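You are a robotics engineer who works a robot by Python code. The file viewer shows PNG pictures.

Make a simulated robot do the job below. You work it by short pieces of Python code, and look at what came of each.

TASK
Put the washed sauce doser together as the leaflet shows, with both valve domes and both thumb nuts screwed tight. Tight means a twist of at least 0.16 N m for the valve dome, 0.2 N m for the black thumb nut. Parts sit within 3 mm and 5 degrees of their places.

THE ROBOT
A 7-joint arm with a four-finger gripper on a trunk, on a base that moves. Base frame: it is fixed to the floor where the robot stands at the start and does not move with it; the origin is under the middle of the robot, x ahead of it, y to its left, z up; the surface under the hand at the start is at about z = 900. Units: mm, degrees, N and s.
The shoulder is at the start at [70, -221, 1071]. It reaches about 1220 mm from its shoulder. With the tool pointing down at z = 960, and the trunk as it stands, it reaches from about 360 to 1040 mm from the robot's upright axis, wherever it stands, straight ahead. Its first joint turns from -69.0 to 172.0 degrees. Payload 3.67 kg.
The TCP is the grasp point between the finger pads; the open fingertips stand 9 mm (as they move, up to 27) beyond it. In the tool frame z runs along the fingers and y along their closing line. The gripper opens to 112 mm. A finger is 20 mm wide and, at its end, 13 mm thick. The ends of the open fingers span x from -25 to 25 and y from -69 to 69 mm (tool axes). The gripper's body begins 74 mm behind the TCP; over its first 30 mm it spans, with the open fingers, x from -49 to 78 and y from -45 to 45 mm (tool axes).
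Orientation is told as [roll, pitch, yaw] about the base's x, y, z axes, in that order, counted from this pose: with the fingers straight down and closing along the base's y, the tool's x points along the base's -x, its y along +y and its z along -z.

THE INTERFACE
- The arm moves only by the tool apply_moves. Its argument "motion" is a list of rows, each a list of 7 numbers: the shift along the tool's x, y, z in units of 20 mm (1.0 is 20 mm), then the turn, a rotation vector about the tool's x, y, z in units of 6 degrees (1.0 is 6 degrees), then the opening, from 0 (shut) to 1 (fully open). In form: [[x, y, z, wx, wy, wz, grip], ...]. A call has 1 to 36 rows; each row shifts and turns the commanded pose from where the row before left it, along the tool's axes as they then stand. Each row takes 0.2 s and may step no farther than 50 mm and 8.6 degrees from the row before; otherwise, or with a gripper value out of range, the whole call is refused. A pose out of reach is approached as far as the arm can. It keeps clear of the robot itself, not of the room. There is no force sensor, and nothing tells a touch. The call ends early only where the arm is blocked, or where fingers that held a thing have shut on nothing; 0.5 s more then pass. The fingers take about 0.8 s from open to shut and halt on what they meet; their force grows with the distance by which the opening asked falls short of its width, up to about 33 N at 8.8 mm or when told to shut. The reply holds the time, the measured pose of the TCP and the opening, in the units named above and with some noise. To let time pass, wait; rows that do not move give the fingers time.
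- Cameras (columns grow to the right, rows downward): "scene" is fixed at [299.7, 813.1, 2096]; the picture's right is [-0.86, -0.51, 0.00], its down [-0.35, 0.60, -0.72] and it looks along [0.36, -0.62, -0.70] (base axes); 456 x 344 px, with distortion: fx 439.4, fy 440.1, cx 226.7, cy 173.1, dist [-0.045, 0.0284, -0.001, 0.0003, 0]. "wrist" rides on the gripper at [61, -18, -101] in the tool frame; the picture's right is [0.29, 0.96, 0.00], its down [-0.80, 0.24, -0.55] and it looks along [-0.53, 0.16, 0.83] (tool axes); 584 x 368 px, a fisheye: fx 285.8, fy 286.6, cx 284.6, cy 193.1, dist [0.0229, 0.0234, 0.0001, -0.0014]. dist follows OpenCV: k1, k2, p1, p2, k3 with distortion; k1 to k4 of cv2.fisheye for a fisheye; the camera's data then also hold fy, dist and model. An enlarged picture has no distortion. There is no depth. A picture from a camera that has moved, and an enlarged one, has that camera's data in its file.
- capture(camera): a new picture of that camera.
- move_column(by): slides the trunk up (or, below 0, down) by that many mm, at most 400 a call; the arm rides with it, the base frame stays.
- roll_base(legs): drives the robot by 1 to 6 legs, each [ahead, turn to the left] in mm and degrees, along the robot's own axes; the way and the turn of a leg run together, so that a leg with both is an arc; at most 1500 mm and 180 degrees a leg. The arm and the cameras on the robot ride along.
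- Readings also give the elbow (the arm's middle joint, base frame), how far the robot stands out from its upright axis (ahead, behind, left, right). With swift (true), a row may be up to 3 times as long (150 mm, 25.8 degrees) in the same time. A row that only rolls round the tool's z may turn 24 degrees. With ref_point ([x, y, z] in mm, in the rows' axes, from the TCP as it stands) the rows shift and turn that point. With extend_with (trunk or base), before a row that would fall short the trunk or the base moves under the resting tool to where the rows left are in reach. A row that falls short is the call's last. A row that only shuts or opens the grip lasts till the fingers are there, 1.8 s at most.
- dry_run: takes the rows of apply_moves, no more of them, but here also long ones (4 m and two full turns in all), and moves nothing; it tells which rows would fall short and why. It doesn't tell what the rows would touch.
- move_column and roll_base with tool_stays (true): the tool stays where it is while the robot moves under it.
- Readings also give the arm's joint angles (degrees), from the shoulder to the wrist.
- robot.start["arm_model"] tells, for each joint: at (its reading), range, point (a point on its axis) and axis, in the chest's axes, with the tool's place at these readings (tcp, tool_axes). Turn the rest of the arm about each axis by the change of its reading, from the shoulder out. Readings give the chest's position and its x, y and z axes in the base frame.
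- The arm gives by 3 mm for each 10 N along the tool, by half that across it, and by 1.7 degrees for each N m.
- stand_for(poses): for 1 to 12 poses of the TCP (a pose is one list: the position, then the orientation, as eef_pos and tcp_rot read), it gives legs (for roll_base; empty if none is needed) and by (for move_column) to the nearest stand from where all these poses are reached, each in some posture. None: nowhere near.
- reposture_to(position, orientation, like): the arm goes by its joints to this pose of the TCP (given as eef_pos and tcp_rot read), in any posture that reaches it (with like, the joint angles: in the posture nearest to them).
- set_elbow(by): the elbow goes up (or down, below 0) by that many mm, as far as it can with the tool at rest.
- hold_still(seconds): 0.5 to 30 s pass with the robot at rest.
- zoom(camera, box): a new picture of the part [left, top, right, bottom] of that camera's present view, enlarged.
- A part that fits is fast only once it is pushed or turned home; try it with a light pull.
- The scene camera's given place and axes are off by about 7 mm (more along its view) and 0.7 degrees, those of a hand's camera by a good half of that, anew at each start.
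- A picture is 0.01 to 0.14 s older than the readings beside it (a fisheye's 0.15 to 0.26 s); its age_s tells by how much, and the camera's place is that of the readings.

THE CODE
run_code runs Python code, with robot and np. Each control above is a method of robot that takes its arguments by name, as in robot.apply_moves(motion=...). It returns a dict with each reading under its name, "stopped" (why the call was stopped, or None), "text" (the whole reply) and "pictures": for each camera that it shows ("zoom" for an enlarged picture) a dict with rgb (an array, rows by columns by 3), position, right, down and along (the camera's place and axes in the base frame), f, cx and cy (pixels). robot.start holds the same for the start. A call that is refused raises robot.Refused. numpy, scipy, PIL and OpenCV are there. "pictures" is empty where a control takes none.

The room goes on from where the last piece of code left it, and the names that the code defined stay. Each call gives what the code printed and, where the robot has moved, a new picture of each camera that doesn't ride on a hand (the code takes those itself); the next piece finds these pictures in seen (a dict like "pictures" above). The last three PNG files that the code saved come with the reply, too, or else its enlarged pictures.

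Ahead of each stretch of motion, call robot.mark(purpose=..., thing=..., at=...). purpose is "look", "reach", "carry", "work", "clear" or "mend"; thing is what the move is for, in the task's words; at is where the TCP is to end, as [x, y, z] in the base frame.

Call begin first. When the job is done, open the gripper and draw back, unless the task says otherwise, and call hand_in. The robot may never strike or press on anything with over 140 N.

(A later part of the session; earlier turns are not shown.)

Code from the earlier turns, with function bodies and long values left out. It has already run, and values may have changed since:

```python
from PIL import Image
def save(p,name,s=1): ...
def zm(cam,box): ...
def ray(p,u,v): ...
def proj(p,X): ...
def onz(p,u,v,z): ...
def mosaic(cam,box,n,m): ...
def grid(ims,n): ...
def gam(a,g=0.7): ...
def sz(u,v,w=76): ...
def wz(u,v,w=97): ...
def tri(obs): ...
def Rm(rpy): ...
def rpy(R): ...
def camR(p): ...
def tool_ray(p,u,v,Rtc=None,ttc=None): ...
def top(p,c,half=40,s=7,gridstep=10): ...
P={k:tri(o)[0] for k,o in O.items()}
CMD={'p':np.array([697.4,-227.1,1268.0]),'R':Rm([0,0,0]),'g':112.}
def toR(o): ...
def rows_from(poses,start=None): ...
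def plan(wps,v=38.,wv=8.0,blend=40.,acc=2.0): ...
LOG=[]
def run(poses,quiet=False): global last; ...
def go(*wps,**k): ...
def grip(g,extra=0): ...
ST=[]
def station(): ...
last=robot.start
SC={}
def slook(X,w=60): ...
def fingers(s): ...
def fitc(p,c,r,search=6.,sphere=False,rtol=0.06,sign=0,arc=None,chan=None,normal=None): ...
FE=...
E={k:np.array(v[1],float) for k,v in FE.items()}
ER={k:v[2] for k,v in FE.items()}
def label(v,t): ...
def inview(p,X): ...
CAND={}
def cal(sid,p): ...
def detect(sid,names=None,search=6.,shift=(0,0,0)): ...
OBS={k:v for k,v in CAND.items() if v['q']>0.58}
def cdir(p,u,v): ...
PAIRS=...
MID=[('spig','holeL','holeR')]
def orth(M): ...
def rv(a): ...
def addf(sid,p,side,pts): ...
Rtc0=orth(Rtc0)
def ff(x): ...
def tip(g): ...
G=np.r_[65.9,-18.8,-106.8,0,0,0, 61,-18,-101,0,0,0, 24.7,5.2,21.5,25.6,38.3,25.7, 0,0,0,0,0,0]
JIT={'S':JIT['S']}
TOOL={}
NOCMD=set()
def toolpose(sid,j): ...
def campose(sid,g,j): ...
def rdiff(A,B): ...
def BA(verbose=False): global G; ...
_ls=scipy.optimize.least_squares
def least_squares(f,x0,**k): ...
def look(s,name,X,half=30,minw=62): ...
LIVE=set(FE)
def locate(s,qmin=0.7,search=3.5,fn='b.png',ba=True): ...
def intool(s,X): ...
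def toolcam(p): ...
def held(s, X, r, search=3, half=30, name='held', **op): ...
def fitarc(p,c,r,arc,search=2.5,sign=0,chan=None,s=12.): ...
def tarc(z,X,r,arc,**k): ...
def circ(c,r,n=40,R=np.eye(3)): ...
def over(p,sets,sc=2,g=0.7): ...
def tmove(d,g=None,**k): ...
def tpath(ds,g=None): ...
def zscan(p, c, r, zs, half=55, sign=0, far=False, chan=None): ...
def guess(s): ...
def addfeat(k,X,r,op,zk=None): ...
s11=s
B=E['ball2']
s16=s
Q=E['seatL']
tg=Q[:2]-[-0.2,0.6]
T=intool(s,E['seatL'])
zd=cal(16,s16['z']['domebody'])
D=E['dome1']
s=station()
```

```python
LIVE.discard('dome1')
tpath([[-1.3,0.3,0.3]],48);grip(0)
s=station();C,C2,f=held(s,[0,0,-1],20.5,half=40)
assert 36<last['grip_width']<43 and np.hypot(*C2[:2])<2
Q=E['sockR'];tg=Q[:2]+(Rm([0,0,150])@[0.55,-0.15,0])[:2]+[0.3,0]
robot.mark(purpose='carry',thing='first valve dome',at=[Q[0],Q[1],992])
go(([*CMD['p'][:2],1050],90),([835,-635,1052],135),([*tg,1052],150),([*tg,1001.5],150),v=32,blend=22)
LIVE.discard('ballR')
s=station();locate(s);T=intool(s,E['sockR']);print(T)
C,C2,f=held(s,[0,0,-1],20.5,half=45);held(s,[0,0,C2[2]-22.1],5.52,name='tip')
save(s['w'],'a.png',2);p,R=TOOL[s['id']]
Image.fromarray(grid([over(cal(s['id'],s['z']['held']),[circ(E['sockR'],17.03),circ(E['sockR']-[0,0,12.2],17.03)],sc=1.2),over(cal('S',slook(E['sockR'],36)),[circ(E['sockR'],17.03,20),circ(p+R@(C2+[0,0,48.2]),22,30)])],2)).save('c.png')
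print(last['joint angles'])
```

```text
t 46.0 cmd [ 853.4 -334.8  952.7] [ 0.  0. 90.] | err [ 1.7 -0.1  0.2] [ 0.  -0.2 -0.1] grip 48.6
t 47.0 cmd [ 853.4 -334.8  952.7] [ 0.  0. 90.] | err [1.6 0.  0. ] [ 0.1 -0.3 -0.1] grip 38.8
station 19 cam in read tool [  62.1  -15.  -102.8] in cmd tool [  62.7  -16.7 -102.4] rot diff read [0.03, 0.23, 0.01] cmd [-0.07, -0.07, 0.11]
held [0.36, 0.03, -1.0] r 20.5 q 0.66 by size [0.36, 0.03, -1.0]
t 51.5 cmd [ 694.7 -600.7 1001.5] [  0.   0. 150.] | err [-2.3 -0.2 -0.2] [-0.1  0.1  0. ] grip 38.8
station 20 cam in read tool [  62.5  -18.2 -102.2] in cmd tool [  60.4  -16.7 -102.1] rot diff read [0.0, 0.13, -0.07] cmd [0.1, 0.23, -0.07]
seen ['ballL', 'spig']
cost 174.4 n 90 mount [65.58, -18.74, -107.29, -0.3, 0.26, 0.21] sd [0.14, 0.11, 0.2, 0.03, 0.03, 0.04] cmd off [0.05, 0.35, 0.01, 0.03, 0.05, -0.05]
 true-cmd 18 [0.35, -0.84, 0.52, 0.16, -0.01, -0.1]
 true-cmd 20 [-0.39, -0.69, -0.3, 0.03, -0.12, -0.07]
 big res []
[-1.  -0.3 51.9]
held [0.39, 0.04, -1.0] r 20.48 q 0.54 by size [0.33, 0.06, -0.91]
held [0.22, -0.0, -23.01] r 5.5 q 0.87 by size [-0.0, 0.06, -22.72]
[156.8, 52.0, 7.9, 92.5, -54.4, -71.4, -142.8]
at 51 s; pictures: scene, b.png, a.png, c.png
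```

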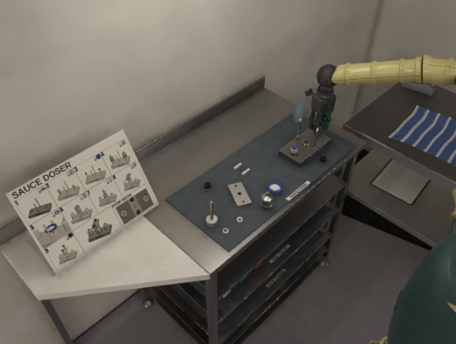

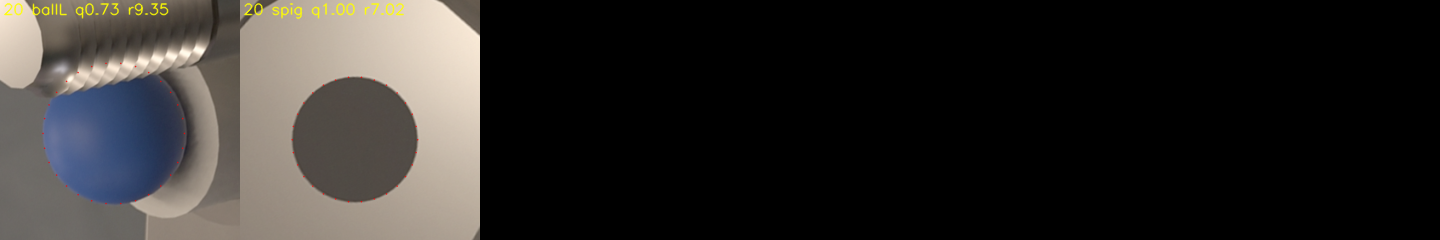

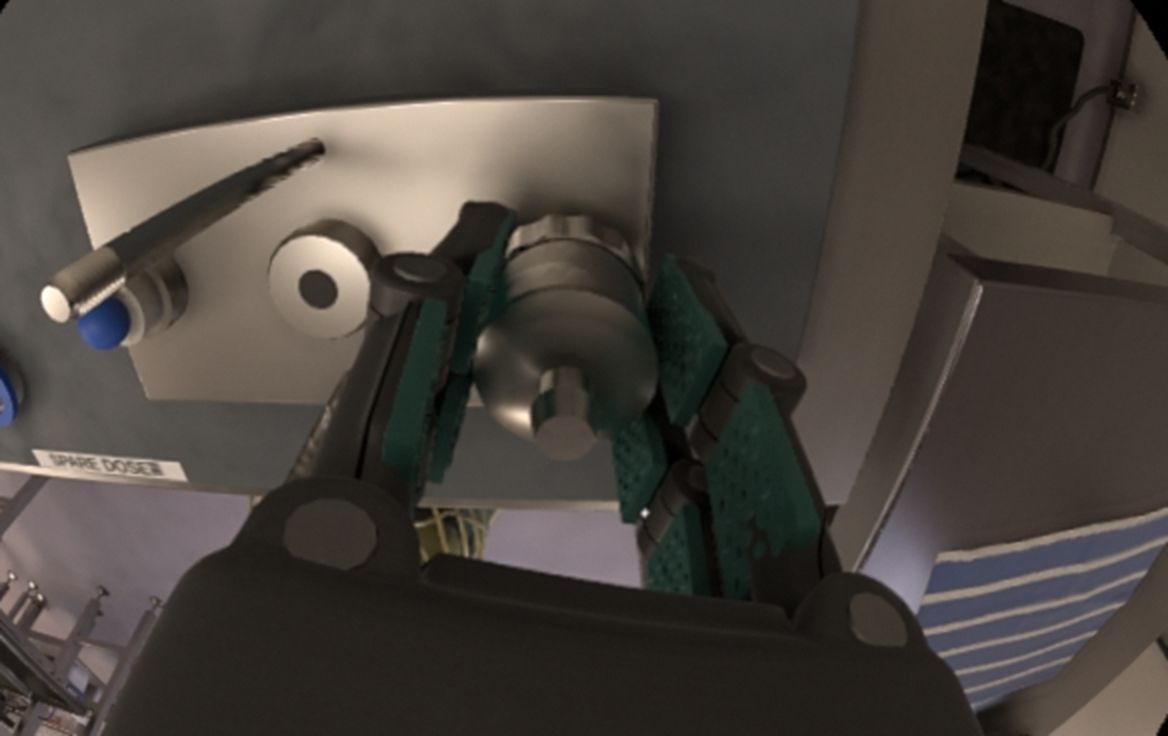

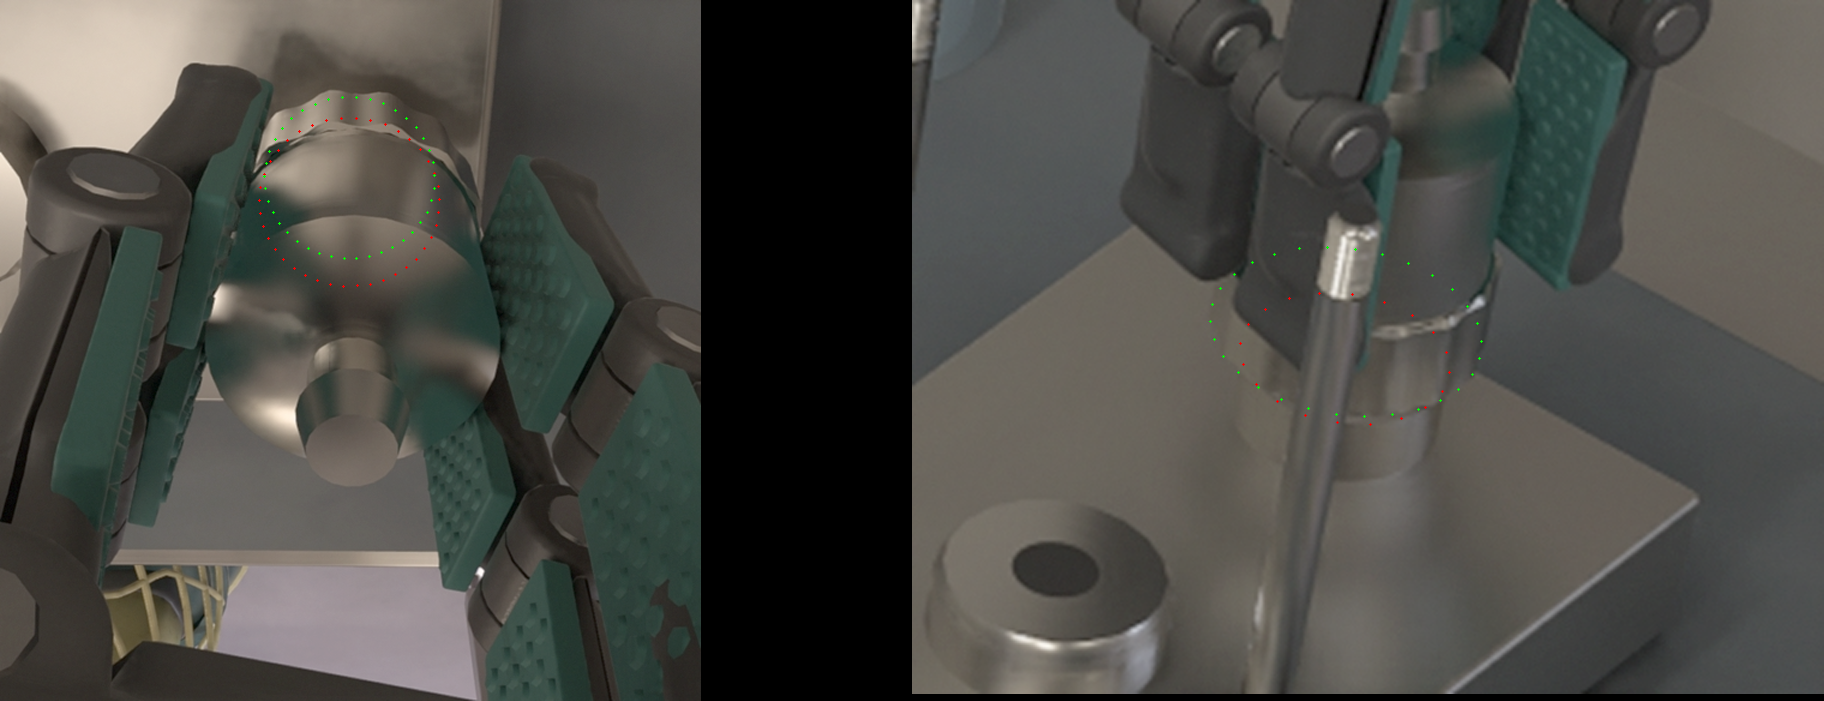

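```python
X,e=tri([(cal(11,s11['z']['rodF']),140,304),(cal(s['id'],s['w']),28,151.5)]);print(X,e)
addfeat('rodF',X,3.0,{'rtol':0.15});XN=np.r_[2*E['spig'][:2]-X[:2],X[2]];addfeat('rodN',XN,3.0,{'rtol':0.15})
look(s,'rodF',X)
vs=detect(11,['rodF'],1.5)+detect(s['id'],['rodF'],1.5)+detect(0,['rodF','rodN'],1.5)+detect('S',['rodF','rodN'],1.5)+detect(2,['rodN'],1.5)+detect(1,['rodF'],1.5)
Image.fromarray(grid(vs,4)).save('b.png')
s20=s
tpath([[-1.2,-0.35,2.5],[-1.2,-0.35,5],[-1.2,-0.35,7.5],[-1.2,-0.35,10]])
s=station();NOCMD.add(s['id']);LIVE-={'rodF','rodN'};locate(s,fn=None);T=intool(s,E['sockR']);print(T)
C,C2,f=held(s,[0,0,-1],20.5,half=45)
save(slook(E['sockR'],36),'a.png',2)
```

```text
[ 753.8 -535.5 1046.3] [0.1, 0.1]
t 52.6 cmd [ 693.9 -599.8  991.5] [  0.   0. 150.] | err [ 0.  -0.8  0.6] [0.1 0.  0. ] grip 38.4
station 21 cam in read tool [  60.1  -17.9 -101.4] in cmd tool [  60.5  -17.4 -102. ] rot diff read [-0.13, 0.11, -0.08] cmd [-0.23, 0.11, -0.08]
seen ['spig']
cost 176.2 n 91 mount [65.59, -18.74, -107.3, -0.3, 0.26, 0.21] sd [0.13, 0.11, 0.19, 0.03, 0.03, 0.04] cmd off [0.01, 0.31, 0.01, 0.02, 0.05, -0.05]
 true-cmd 20 [-0.43, -0.73, -0.3, 0.03, -0.12, -0.07]
 true-cmd 21 [-0.66, -0.61, 0.63, -0.1, 0.07, -0.04]
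 big res []
[ 0.5 -0.1 42.8]
held [0.35, 0.06, -1.0] r 20.49 q 0.58 by size [0.33, 0.06, -0.97]
at 53 s; pictures: scene, b.png, a.png
```

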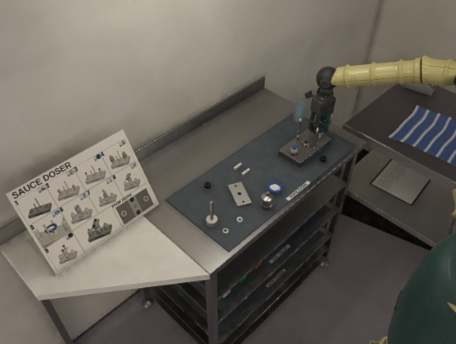

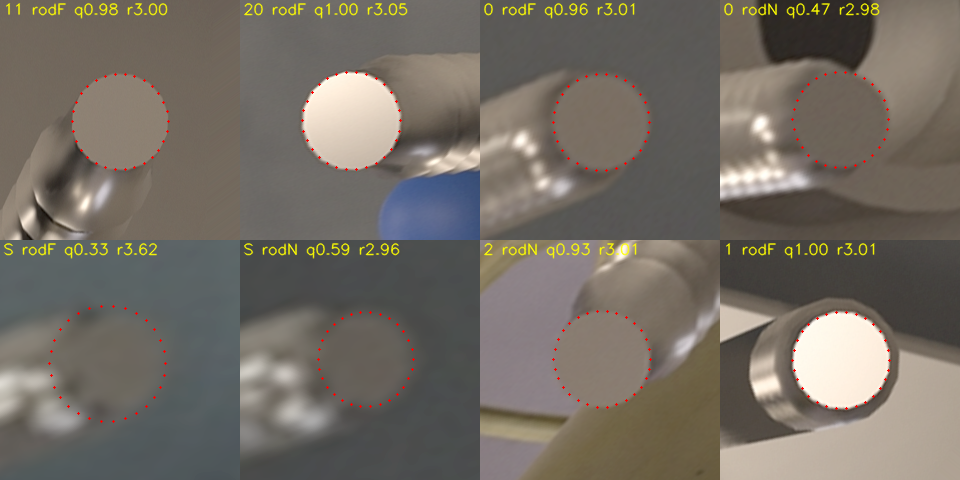

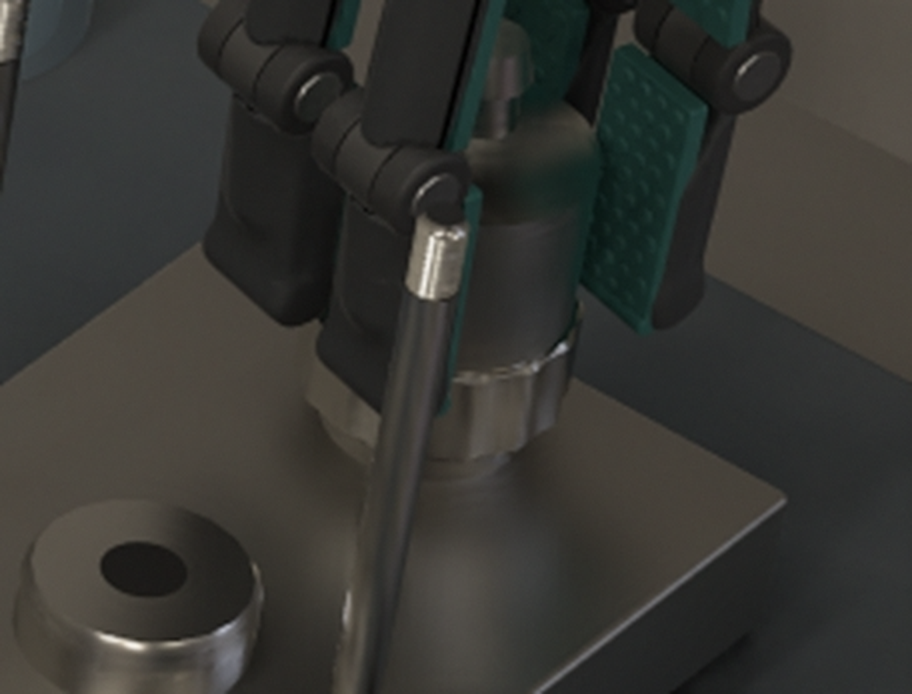

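```python
for k in [(11,'rodF'),(20,'rodF'),(0,'rodF'),(1,'rodF'),(2,'rodN'),(0,'rodN'),('S','rodN')]: OBS[k]=CAND[k]
PAIRS.append(('rodF','rodN'));MID.append(('spig','rodF','rodN'));LIVE|={'rodF','rodN'}
tpath([[0,0,2],[0,0,4]])
s=station();NOCMD.add(s['id']);locate(s,fn=None);T=intool(s,E['sockR']);print(T,TOOL[s['id']][0])
C,C2,f=held(s,[0,0,-1],20.5,half=45)
save(slook(E['sockR'],36),'a.png',1)
```

```text
t 53.4 cmd [ 693.9 -599.8  987.5] [  0.   0. 150.] | err [ 0.  -0.8  4.6] [0.1 0.1 0. ] grip 38.4
station 22 cam in read tool [  60.2  -18.  -101.2] in cmd tool [  60.5  -17.5 -105.9] rot diff read [-0.14, 0.03, -0.08] cmd [-0.24, 0.13, -0.08]
seen ['rodF', 'spig']
cost 182.0 n 100 mount [65.61, -18.72, -107.29, -0.29, 0.25, 0.21] sd [0.12, 0.11, 0.19, 0.03, 0.03, 0.04] cmd off [-0.0, 0.27, 0.01, 0.02, 0.06, -0.05]
 true-cmd 21 [-0.67, -0.66, 0.62, -0.11, 0.07, -0.03]
 true-cmd 22 [-0.66, -0.53, 4.5, -0.13, 0.06, -0.04]
 big res []
[ 0.6  0.  42.6] [ 693.2 -600.4  992. ]
held [0.36, 0.07, -1.0] r 20.5 q 0.54 by size [0.36, 0.07, -1.0]
at 53 s; pictures: scene, a.png
```

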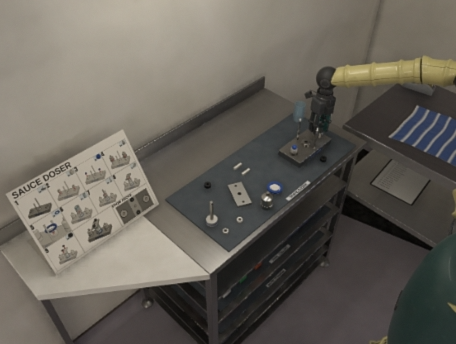

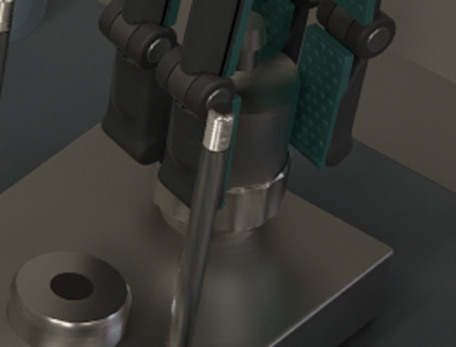

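```python
def roll(deg,step=20,g=None,quiet=False):
    global last
    n=int(np.ceil(abs(deg)/step));g=CMD['g'] if g is None else g
    last=robot.apply_moves(motion=[[0,0,0,0,0,deg/n/6,g/112]]*n)
    CMD.update(R=CMD['R']@rv([0,0,deg]),g=g);LOG.append((dict(CMD),{k:v for k,v in last.items() if k!='pictures'}))
    if last['stopped']: print(last['text']);raise RuntimeError('stopped')
    print('t',last['time'],'yaw',rpy(CMD['R'])[2].round(1),'pos',last['eef_pos'],'err',np.array(last['eef_pos'])-CMD['p'],(np.array(last['tcp_rot'])-rpy(CMD['R'])+180)%360-180,'grip',last['grip_width'],'q7',last['joint angles'][6])
    return ((np.array(last['tcp_rot'])-rpy(CMD['R'])+180)%360-180)[2]
robot.mark(purpose='work',thing='first valve dome',at=[694,-600,985])
for i in range(2):
    lag=roll(60)
    if lag>0.5: break
s=station();NOCMD.add(s['id']);locate(s,fn=None);T=intool(s,E['sockR']);print(T,TOOL[s['id']][0])
C,C2,f=held(s,[0,0,-1],20.5,half=45)
Image.fromarray(gam(grid([ST[22]['z']['held'],s['z']['held']],2))).save('a.png')
```

```text
t 54.4 yaw 90.0 pos [694.3, -600.4, 991.7] err [ 0.4 -0.6  4.2] [ 0.  -0.1  0.3] grip 38.4 q7 -90.1
t 55.5 yaw 30.0 pos [694.9, -600.5, 991.6] err [ 1.  -0.7  4.1] [-0.1 -0.4  0.1] grip 38.4 q7 -40.5
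station 23 cam in read tool [  62.7  -18.4 -102.3] in cmd tool [  62.8  -19.5 -106. ] rot diff read [-0.24, 0.16, -0.08] cmd [-0.14, -0.24, -0.18]
seen ['nut1']
cost 205.0 n 101 mount [65.63, -18.75, -107.32, -0.29, 0.25, 0.2] sd [0.12, 0.11, 0.19, 0.03, 0.03, 0.04] cmd off [0.09, 0.31, 0.05, 0.03, 0.05, -0.05]
 true-cmd 22 [-0.57, -0.49, 4.52, -0.12, 0.05, -0.04]
 true-cmd 23 [-2.56, -2.35, 3.73, 0.06, -0.29, 0.17]
 big res []
[-2.7  0.1 41.7] [ 691.3 -602.2  991.2]
held [0.17, 0.03, -1.0] r 20.47 q 0.62 by size [0.06, 0.06, -0.83]
at 55 s; pictures: scene, a.png
```

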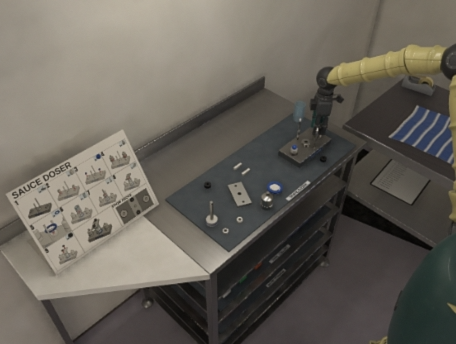

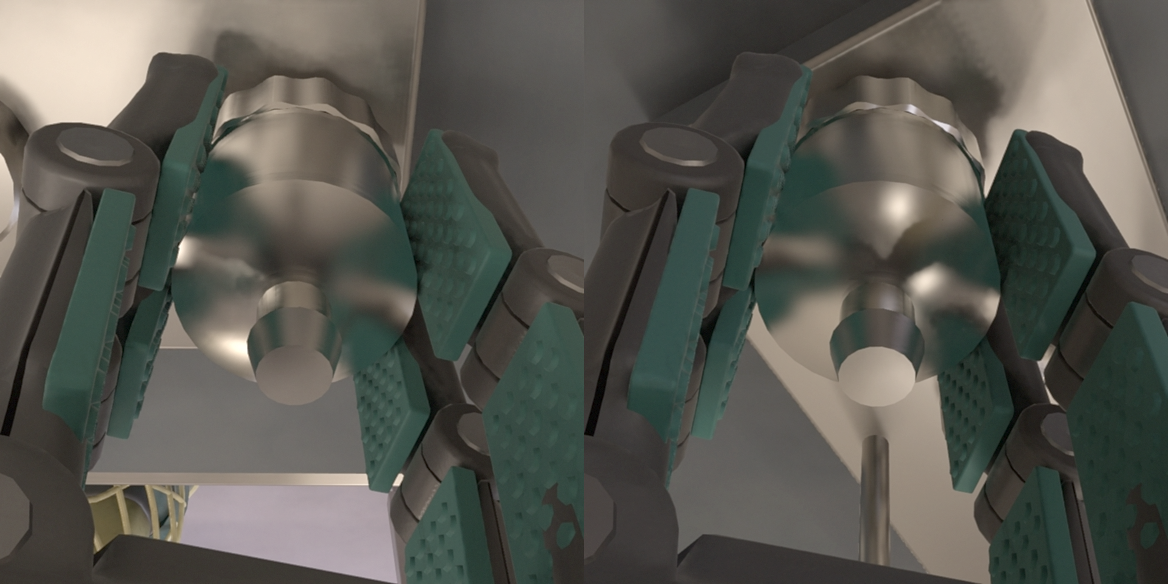

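```python
del OBS[(23,'nut1')];del JIT[23]
def inview(p,X,m=40):
    if p is None: return False
    u,v=proj(p,X)[0];h,w_=p['rgb'].shape[:2];return m<u<w_-m and m<v<h-m
ims=[]
def hz():
    return zm('wrist',[240,95,330,185])['rgb']
ims.append(hz())
for i in range(3):
    lag=roll(70);ims.append(hz())
    if lag>0.55: break
Image.fromarray(gam(grid(ims,2))).save('a.png')
print(last['text'])
```

```text
t 56.6 yaw -40.0 pos [694.8, -600.9, 991.1] err [ 0.9 -1.1  3.6] [ 0.1 -0.3  0.1] grip 38.4 q7 11.2
t 57.8 yaw -110.0 pos [694.5, -600.7, 991.4] err [ 0.6 -0.9  3.9] [ 0.1 -0.1  0.1] grip 38.4 q7 63.2
t 58.9 yaw -180.0 pos [694.4, -600.4, 991.0] err [ 0.5 -0.6  3.5] [0.1 0.1 0.1] grip 38.4 q7 118.9
time: 58.9
eef_pos: [694.4, -600.4, 991.0]
tcp_rot: [0.1, 0.1, -179.9]
grip_width: 38.4
joint angles: [134.0, -2.1, -50.2, 93.0, 40.3, -61.4, 118.9]
elbow: [460.1, -230.1, 1415.5]
joints allow a turn about the tool's z of: [70.0, -360.0]
trunk travel left (down, up): [-519.0, 321.0]
robot x, y, heading: [-1.0, 0.0, -0.1]
stands out: [781.0, 280.0, 300.0, 666.0]
chest position: [-0.1, -0.9, 1070.2]
chest axes: [[1.0, -0.0001, -0.0001], [0.0001, 1.0, 0.0007], [0.0001, -0.0007, 1.0]]
at 59 s; pictures: scene, a.png
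```

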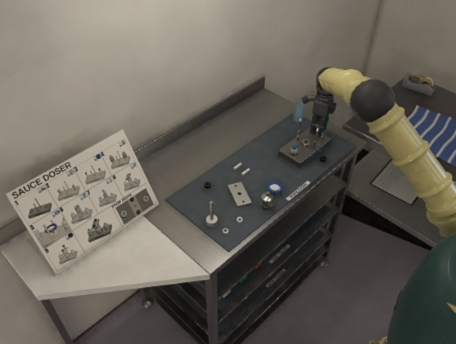

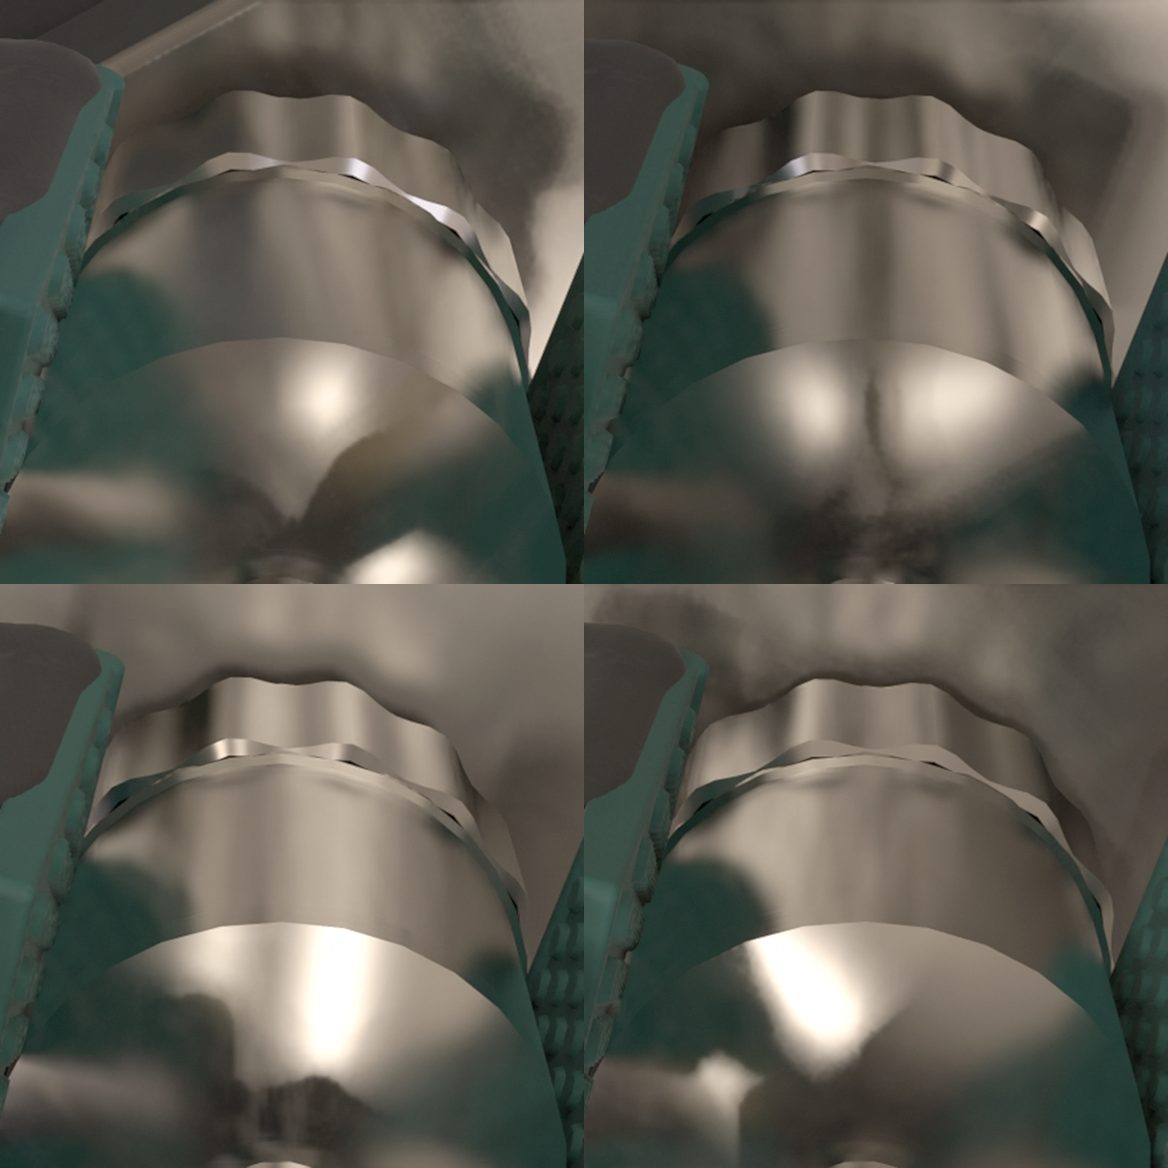

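```python
s=station();NOCMD.add(s['id']);locate(s);T=intool(s,E['sockR']);print(T,TOOL[s['id']][0])
C,C2,f=held(s,[0,0,-1],20.5,half=45)
p,R=TOOL[s['id']]
Image.fromarray(over(cal('S',slook(E['sockR'],36)),[circ(E['sockR']-[0,0,12.2],17.03,30),circ(p+R@(C2+[0,0,48.2]),22,30),circ(E['spig'],7)])).save('c.png')
save(s['w'],'a.png',2)
```

```text
station 24 cam in read tool [ 61.  -17.6 -99.3] in cmd tool [  61.3  -17.3 -102.9] rot diff read [-0.1, 0.23, -0.07] cmd [-0.2, 0.33, -0.17]
seen ['rodF', 'rodN', 'spig']
cost 286.3 n 103 mount [65.52, -18.75, -107.27, -0.28, 0.27, 0.19] sd [0.12, 0.1, 0.19, 0.03, 0.03, 0.04] cmd off [0.15, 0.22, 0.08, 0.02, 0.05, -0.06]
 true-cmd 22 [-0.44, -0.56, 4.5, -0.13, 0.07, -0.04]
 true-cmd 24 [-1.29, -0.85, 2.06, 0.11, -0.21, 1.78]
 big res [((24, 'rodF'), 0.68, 0.03)]
[ 1.1  0.2 40.1] [ 692.6 -600.7  989.6]
held [0.01, 0.06, -1.0] r 20.54 q 0.64 by size [0.15, 0.02, -1.22]
at 59 s; pictures: b.png, c.png, a.png
```

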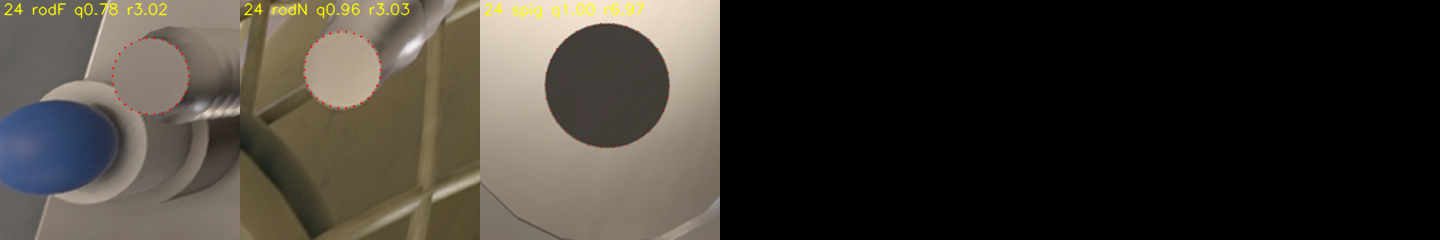

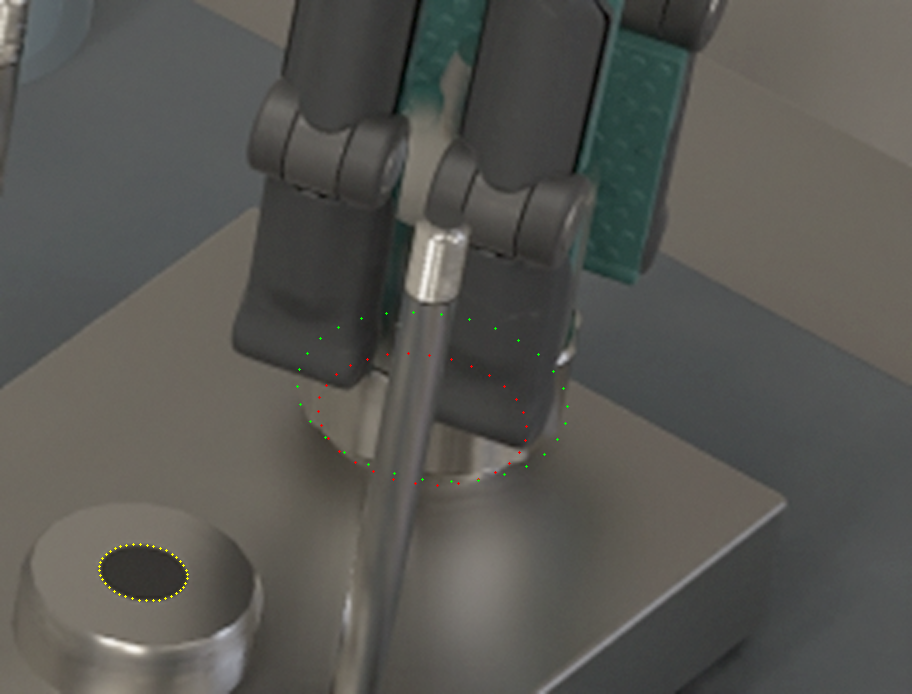

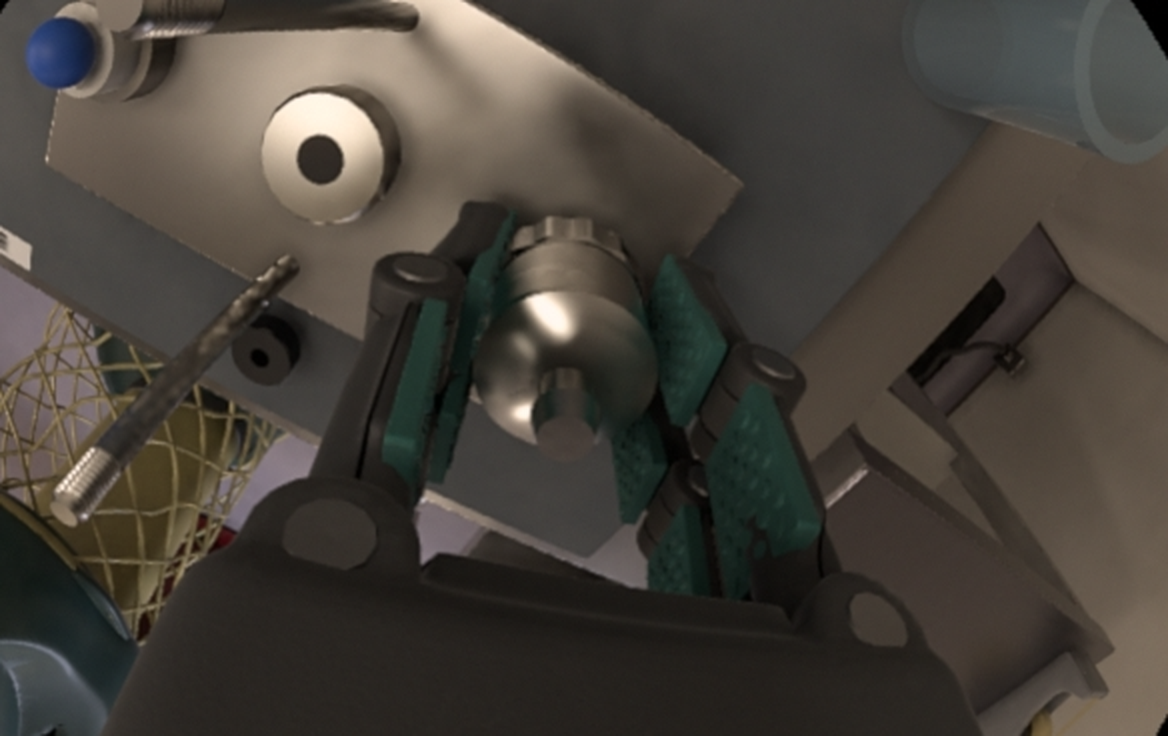

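```python
for k in [k for k in OBS if k[0]==24]: del OBS[k]
BA()
def pnp(s,names=None,sp=0.6,sr=0.1,syaw=0.1,search=3.5,qmin=0.7,fn=None,rezoom=True):
    sid=s['id'];JIT.pop(sid,None);guess(s);j0=JIT[sid].copy();names=sorted(names or LIVE)
    if rezoom:
        for zk in {FE[k][0] for k in names}: look(s,zk,P[zk])
    for it in range(2):
        ob=[];vs=[]
        for k in names:
            v=detect(sid,[k],search if it==0 else 1.5)
            if v and CAND[(sid,k)]['q']>qmin and abs(CAND[(sid,k)]['r']/ER[k]-1)<0.03: ob.append((k,CAND[(sid,k)]));vs+=v
        def f(j):
            t,Rc=campose(sid,G,j);r=[(j[:3]-j0[:3])/sp,(j[3:]-j0[3:])/[sr,sr,syaw]]
            for k,o in ob:
                c=Rc.T@(E[k]-t);L=np.linalg.norm(c);sg=0.05 if o['q']>0.85 else 0.12;r+=[(c-o['d']*L)/sg,[(o['a']*L-ER[k])/sg/0.6]]
            return np.concatenate(r)
        so=_ls(f,j0,loss='soft_l1',f_scale=2.);JIT[sid]=so.x;guess(s)
    print('pnp',[k for k,o in ob],'true-cmd',so.x.round(2).tolist(),'cost',round(so.cost,1),'tcp',TOOL[sid][0].round(2).tolist())
    if fn and vs: Image.fromarray(grid(vs,6)).save(fn)
pnp(s,syaw=3,search=6)
print(intool(s,E['sockR']))
p,R=TOOL[s['id']]
Image.fromarray(over(cal('S',slook(E['sockR'],30)),[circ(p+R@(C2+[0,0,48.2]),22,30)],g=0.6)).save('c.png')
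for k in ('spig','rodN','rodF'): SC[k]=slook(P[k])
detect('S',['spig','rodN','rodF'],2);print([(CAND['S',k]['C']-E[k]).round(2).tolist() for k in ('spig','rodN','rodF')])
```

```text
cost 182.0 n 100 mount [65.61, -18.72, -107.29, -0.29, 0.25, 0.21] sd [0.12, 0.11, 0.19, 0.03, 0.03, 0.04] cmd off [-0.0, 0.27, 0.01, 0.02, 0.06, -0.05]
 true-cmd 21 [-0.67, -0.66, 0.62, -0.11, 0.07, -0.03]
 true-cmd 22 [-0.66, -0.53, 4.5, -0.13, 0.06, -0.04]
 big res []
pnp ['ballL', 'nut1', 'rodF', 'rodN', 'spig'] true-cmd [-0.37, -0.92, 2.11, 0.01, -0.14, 2.63] cost 12.5 tcp [693.52, -600.75, 989.61]
[ 0.1  0.  40.2]
[[-0.05, 0.19, 0.0], [-0.12, -0.08, 0.0], [-0.34, 1.2, 0.0]]
at 59 s; pictures: c.png
```

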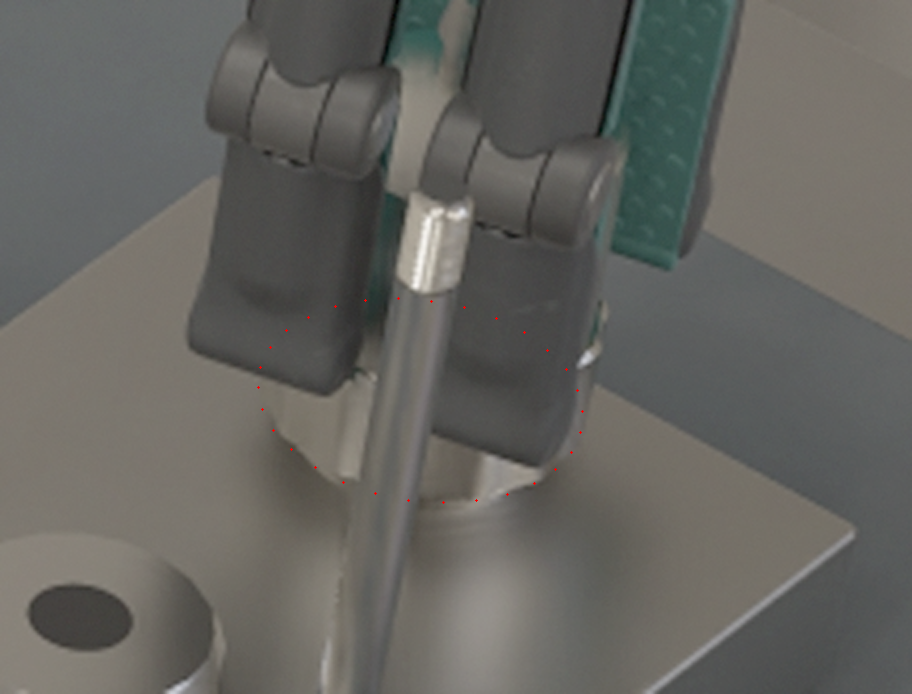

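```python
def turn(deg,dz=0.,step=20,ease=(True,True),settle=0,g=None):
    # clockwise from above for deg>0; dz (down) is fed in the short first/last rows
    global last
    g=CMD['g'] if g is None else g;sg=np.sign(deg);ne=sum(ease);e=min(8,abs(deg)/max(ne,1));mid=abs(deg)-e*ne;n=int(np.ceil(mid/step-1e-9))
    er=[0,0,dz/max(ne,1)/20,0,0,float(sg*e/6),g/112]
    rows=([er] if ease[0] else [])+([[0,0,0,0,0,float(sg*mid/n/6),g/112]]*n if n else [])+([er] if ease[1] else [])+[[0,0,0,0,0,0,g/112]]*settle
    last=robot.apply_moves(motion=rows)
    CMD.update(R=CMD['R']@rv([0,0,deg]),g=g,p=CMD['p']+CMD['R']@np.array([0,0,dz if ne else 0]));LOG.append((dict(CMD),{k:v for k,v in last.items() if k!='pictures'}))
    if last['stopped']: print(last['text']);raise RuntimeError('stopped')
    w=robot.capture(camera='wrist')['pictures']['wrist'];Rw=orth(camR(w))@(rv(G[9:12])@Rtc0).T
    lag=(rdiff(Rm(last['tcp_rot']),CMD['R'])[2]+rdiff(Rw,CMD['R'])[2])/2;pos=(np.array(last['eef_pos'])+w['position']-CMD['R']@G[6:9])/2
    print('t',last['time'],'yaw',rpy(CMD['R'])[2].round(1),'pos',pos,'err',pos-CMD['p'],'lag',round(lag,2),'grip',last['grip_width'],'q7',last['joint angles'][6])
    return lag
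def basemove(k='rodN'):
    SC[k]=slook(P[k]);detect('S',[k],4);return (CAND['S',k]['C']-E[k])[:2]
robot.mark(purpose='work',thing='first valve dome',at=[694,-600,985])
run([(CMD['p']+[0,-0.4,1.8],CMD['R'],52)])
turn(-345,step=23)
grip(35.5)
ims=[]
for i in range(6):
    lag=turn(56,dz=0.39);ims.append(hz());bm=basemove('ballL');print('   base',bm)
    if lag>0.33 or np.linalg.norm(bm)>1.5: break
Image.fromarray(gam(grid(ims,3))).save('a.png')
```

```text
t 59.7 cmd [ 693.9 -600.2  989.3] [   0.    0. -180.] | err [ 0.2 -0.4 -0.8] [0.1 0.1 0.1] grip 51.9
t 63.5 yaw 165.0 pos [ 693.4 -600.1  989.3] err [-0.5  0.2  0. ] lag -0.1 grip 51.9 q7 -156.2
t 64.2 cmd [ 693.9 -600.2  989.3] [  0.   0. 165.] | err [-0.6  1.   0.2] [ 0.1  0.  -0. ] grip 39.2
t 65.4 yaw 109.0 pos [ 693.  -600.5  989.3] err [-0.9 -0.3  0.3] lag -0.33 grip 39.2 q7 -105.4
   base [ 0.1 -1.9]
at 65 s; pictures: scene, a.png
```

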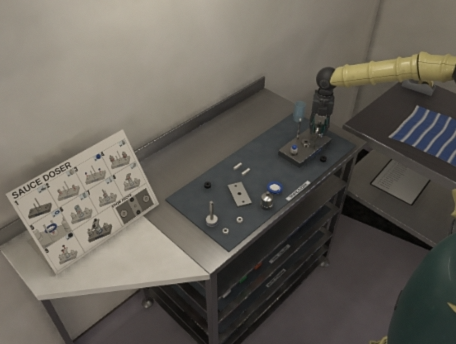

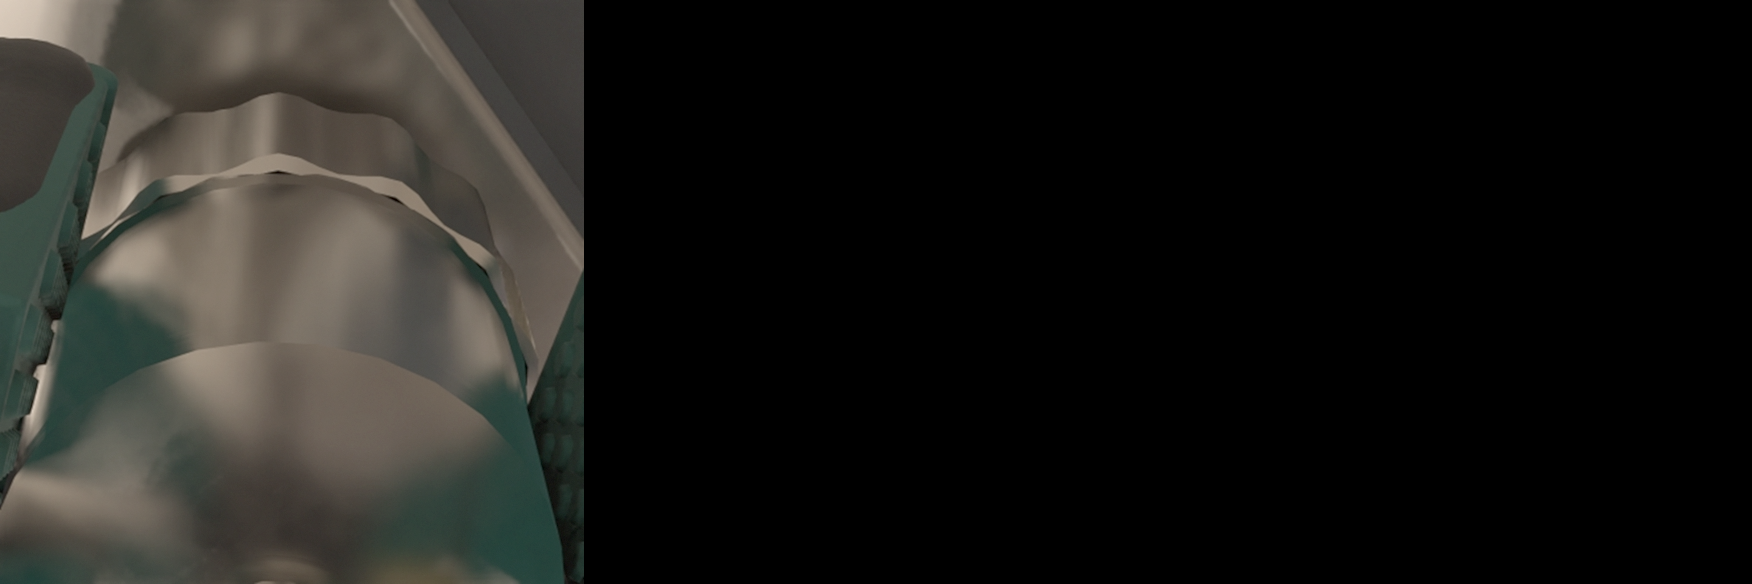

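```python
b1=basemove('rodN');print(b1,basemove('spig'),E['ballL']);assert np.linalg.norm(b1)<0.8
bm0=basemove('ballL')
ims=[hz()]
for i in range(5):
    lag=turn(62,dz=0.43,step=23);ims.append(hz());bm=basemove('ballL')-bm0;print('   base',bm)
    if lag>0.33 or np.linalg.norm(bm)>1.5: break
Image.fromarray(gam(grid(ims,3))).save('a.png')
```

```text
[ 0.  -0.1] [-0.   0.2] [ 732.  -447.6  966.2]
t 66.5 yaw 47.0 pos [ 693.6 -600.8  988.6] err [-0.3 -0.6  0.1] lag -0.4 grip 39.2 q7 -53.1
   base [-0. -0.]
t 67.6 yaw -15.0 pos [ 694.5 -600.8  988.5] err [ 0.6 -0.6  0.5] lag -0.47 grip 39.2 q7 -6.2
   base [-0.  0.]
t 68.7 yaw -77.0 pos [ 694.3 -600.7  988.6] err [ 0.4 -0.5  0.9] lag -0.23 grip 39.2 q7 39.3
   base [-0.  0.]
t 69.9 yaw -139.0 pos [ 694.6 -600.6  987.9] err [ 0.7 -0.4  0.7] lag -0.32 grip 39.2 q7 86.2
   base [0. 0.]
t 71.0 yaw 159.0 pos [ 692.9 -601.4  986.4] err [-1.  -1.2 -0.4] lag 0.12 grip 38.9 q7 137.0
   base [-0.  0.]
at 71 s; pictures: scene, a.png
```

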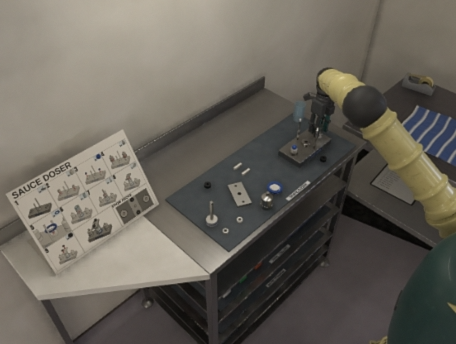

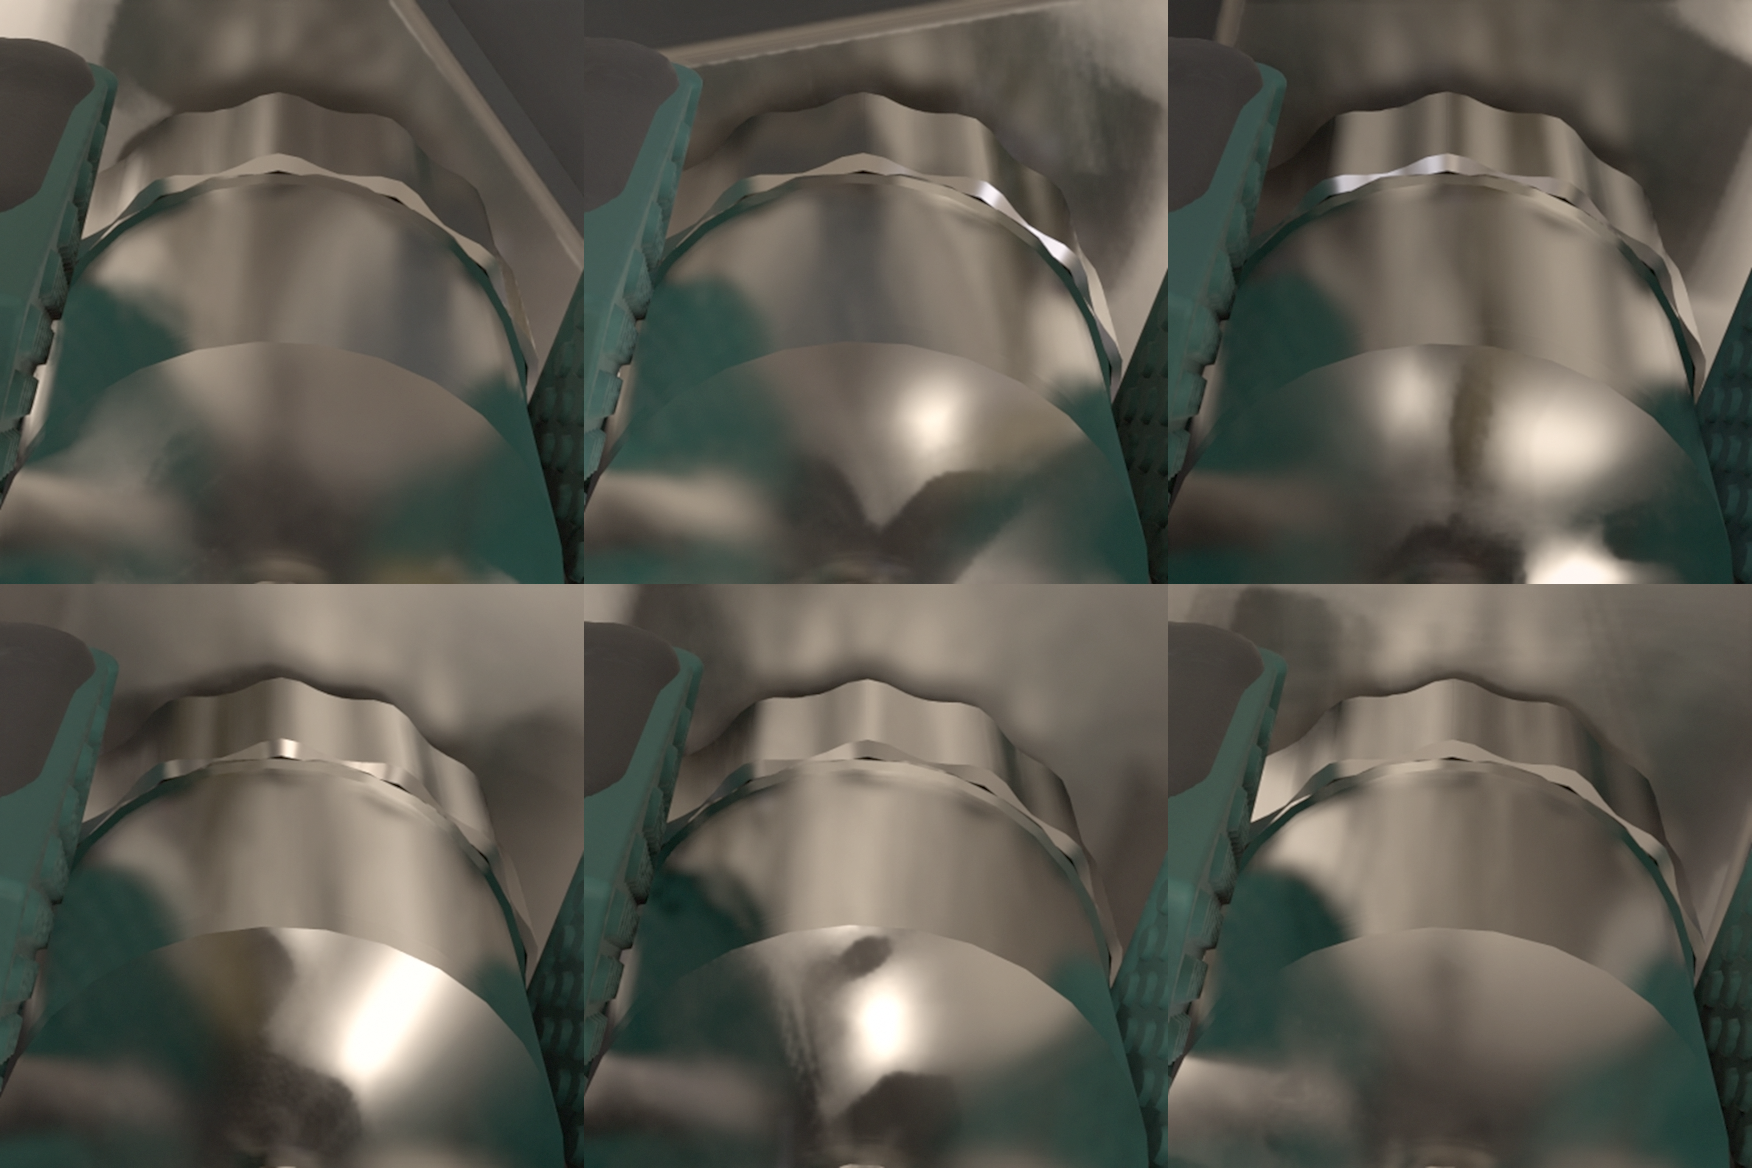

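```python
ims=[hz()]
for i in range(3):
    lag=turn(12,dz=0.08,settle=1);ims.append(hz());bm=basemove('ballL')-bm0;print('   base',bm)
    s=station();pnp(s,['spig','rodF','rodN','nut1'],syaw=0.5)
    if lag>0.55 or np.linalg.norm(bm)>1.5: break
C,C2,f=held(s,[0,0,-1],20.5,half=45);p,R=TOOL[s['id']];print('dome bottom',p+R@(C2+[0,0,48.2]))
Image.fromarray(gam(grid(ims,2))).save('a.png')
```

```text
t 71.7 yaw 147.0 pos [ 692.1 -600.1  986.5] err [-1.8  0.1 -0.2] lag 0.0 grip 38.9 q7 147.6
   base [-0. -0.]
station 25 cam in read tool [  60.2  -19.6 -103.9] in cmd tool [  59.   -18.  -102.5] rot diff read [0.04, 0.17, -0.15] cmd [0.14, 0.27, -0.15]
pnp ['rodF', 'spig'] true-cmd [-1.26, -0.57, 0.89, -0.04, -0.17, 0.82] cost 6.0 tcp [692.62, -600.8, 987.57]
t 72.4 yaw 135.0 pos [ 693.2 -600.6  986.5] err [-0.7 -0.4 -0.1] lag -0.08 grip 38.9 q7 158.3
   base [0. 0.]
station 26 cam in read tool [  61.7  -20.1 -104.3] in cmd tool [  61.4  -18.3 -102.7] rot diff read [-0.11, 0.33, -0.19] cmd [-0.01, 0.23, -0.09]
pnp ['nut1', 'rodF', 'spig'] true-cmd [-0.29, -0.61, 0.33, -0.01, -0.17, 1.63] cost 6.5 tcp [693.59, -600.84, 986.93]
t 73.1 yaw 123.0 pos [ 693.2 -600.8  986. ] err [-0.7 -0.6 -0.5] lag 0.03 grip 38.9 q7 169.0
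   base [-0.1  0. ]
station 27 cam in read tool [  62.2  -20.  -103.4] in cmd tool [  61.9  -18.2 -101.9] rot diff read [-0.04, 0.21, -0.0] cmd [0.06, 0.21, -0.1]
pnp ['nut1', 'rodF'] true-cmd [-0.22, -0.49, 0.23, 0.01, -0.12, 1.83] cost 6.0 tcp [693.67, -600.71, 986.75]
held [-0.31, 0.03, -1.0] r 20.56 q 0.6 by size [-0.12, -0.03, -1.31]
dome bottom [ 693.7 -600.6  939.9]
at 73 s; pictures: scene, a.png
```

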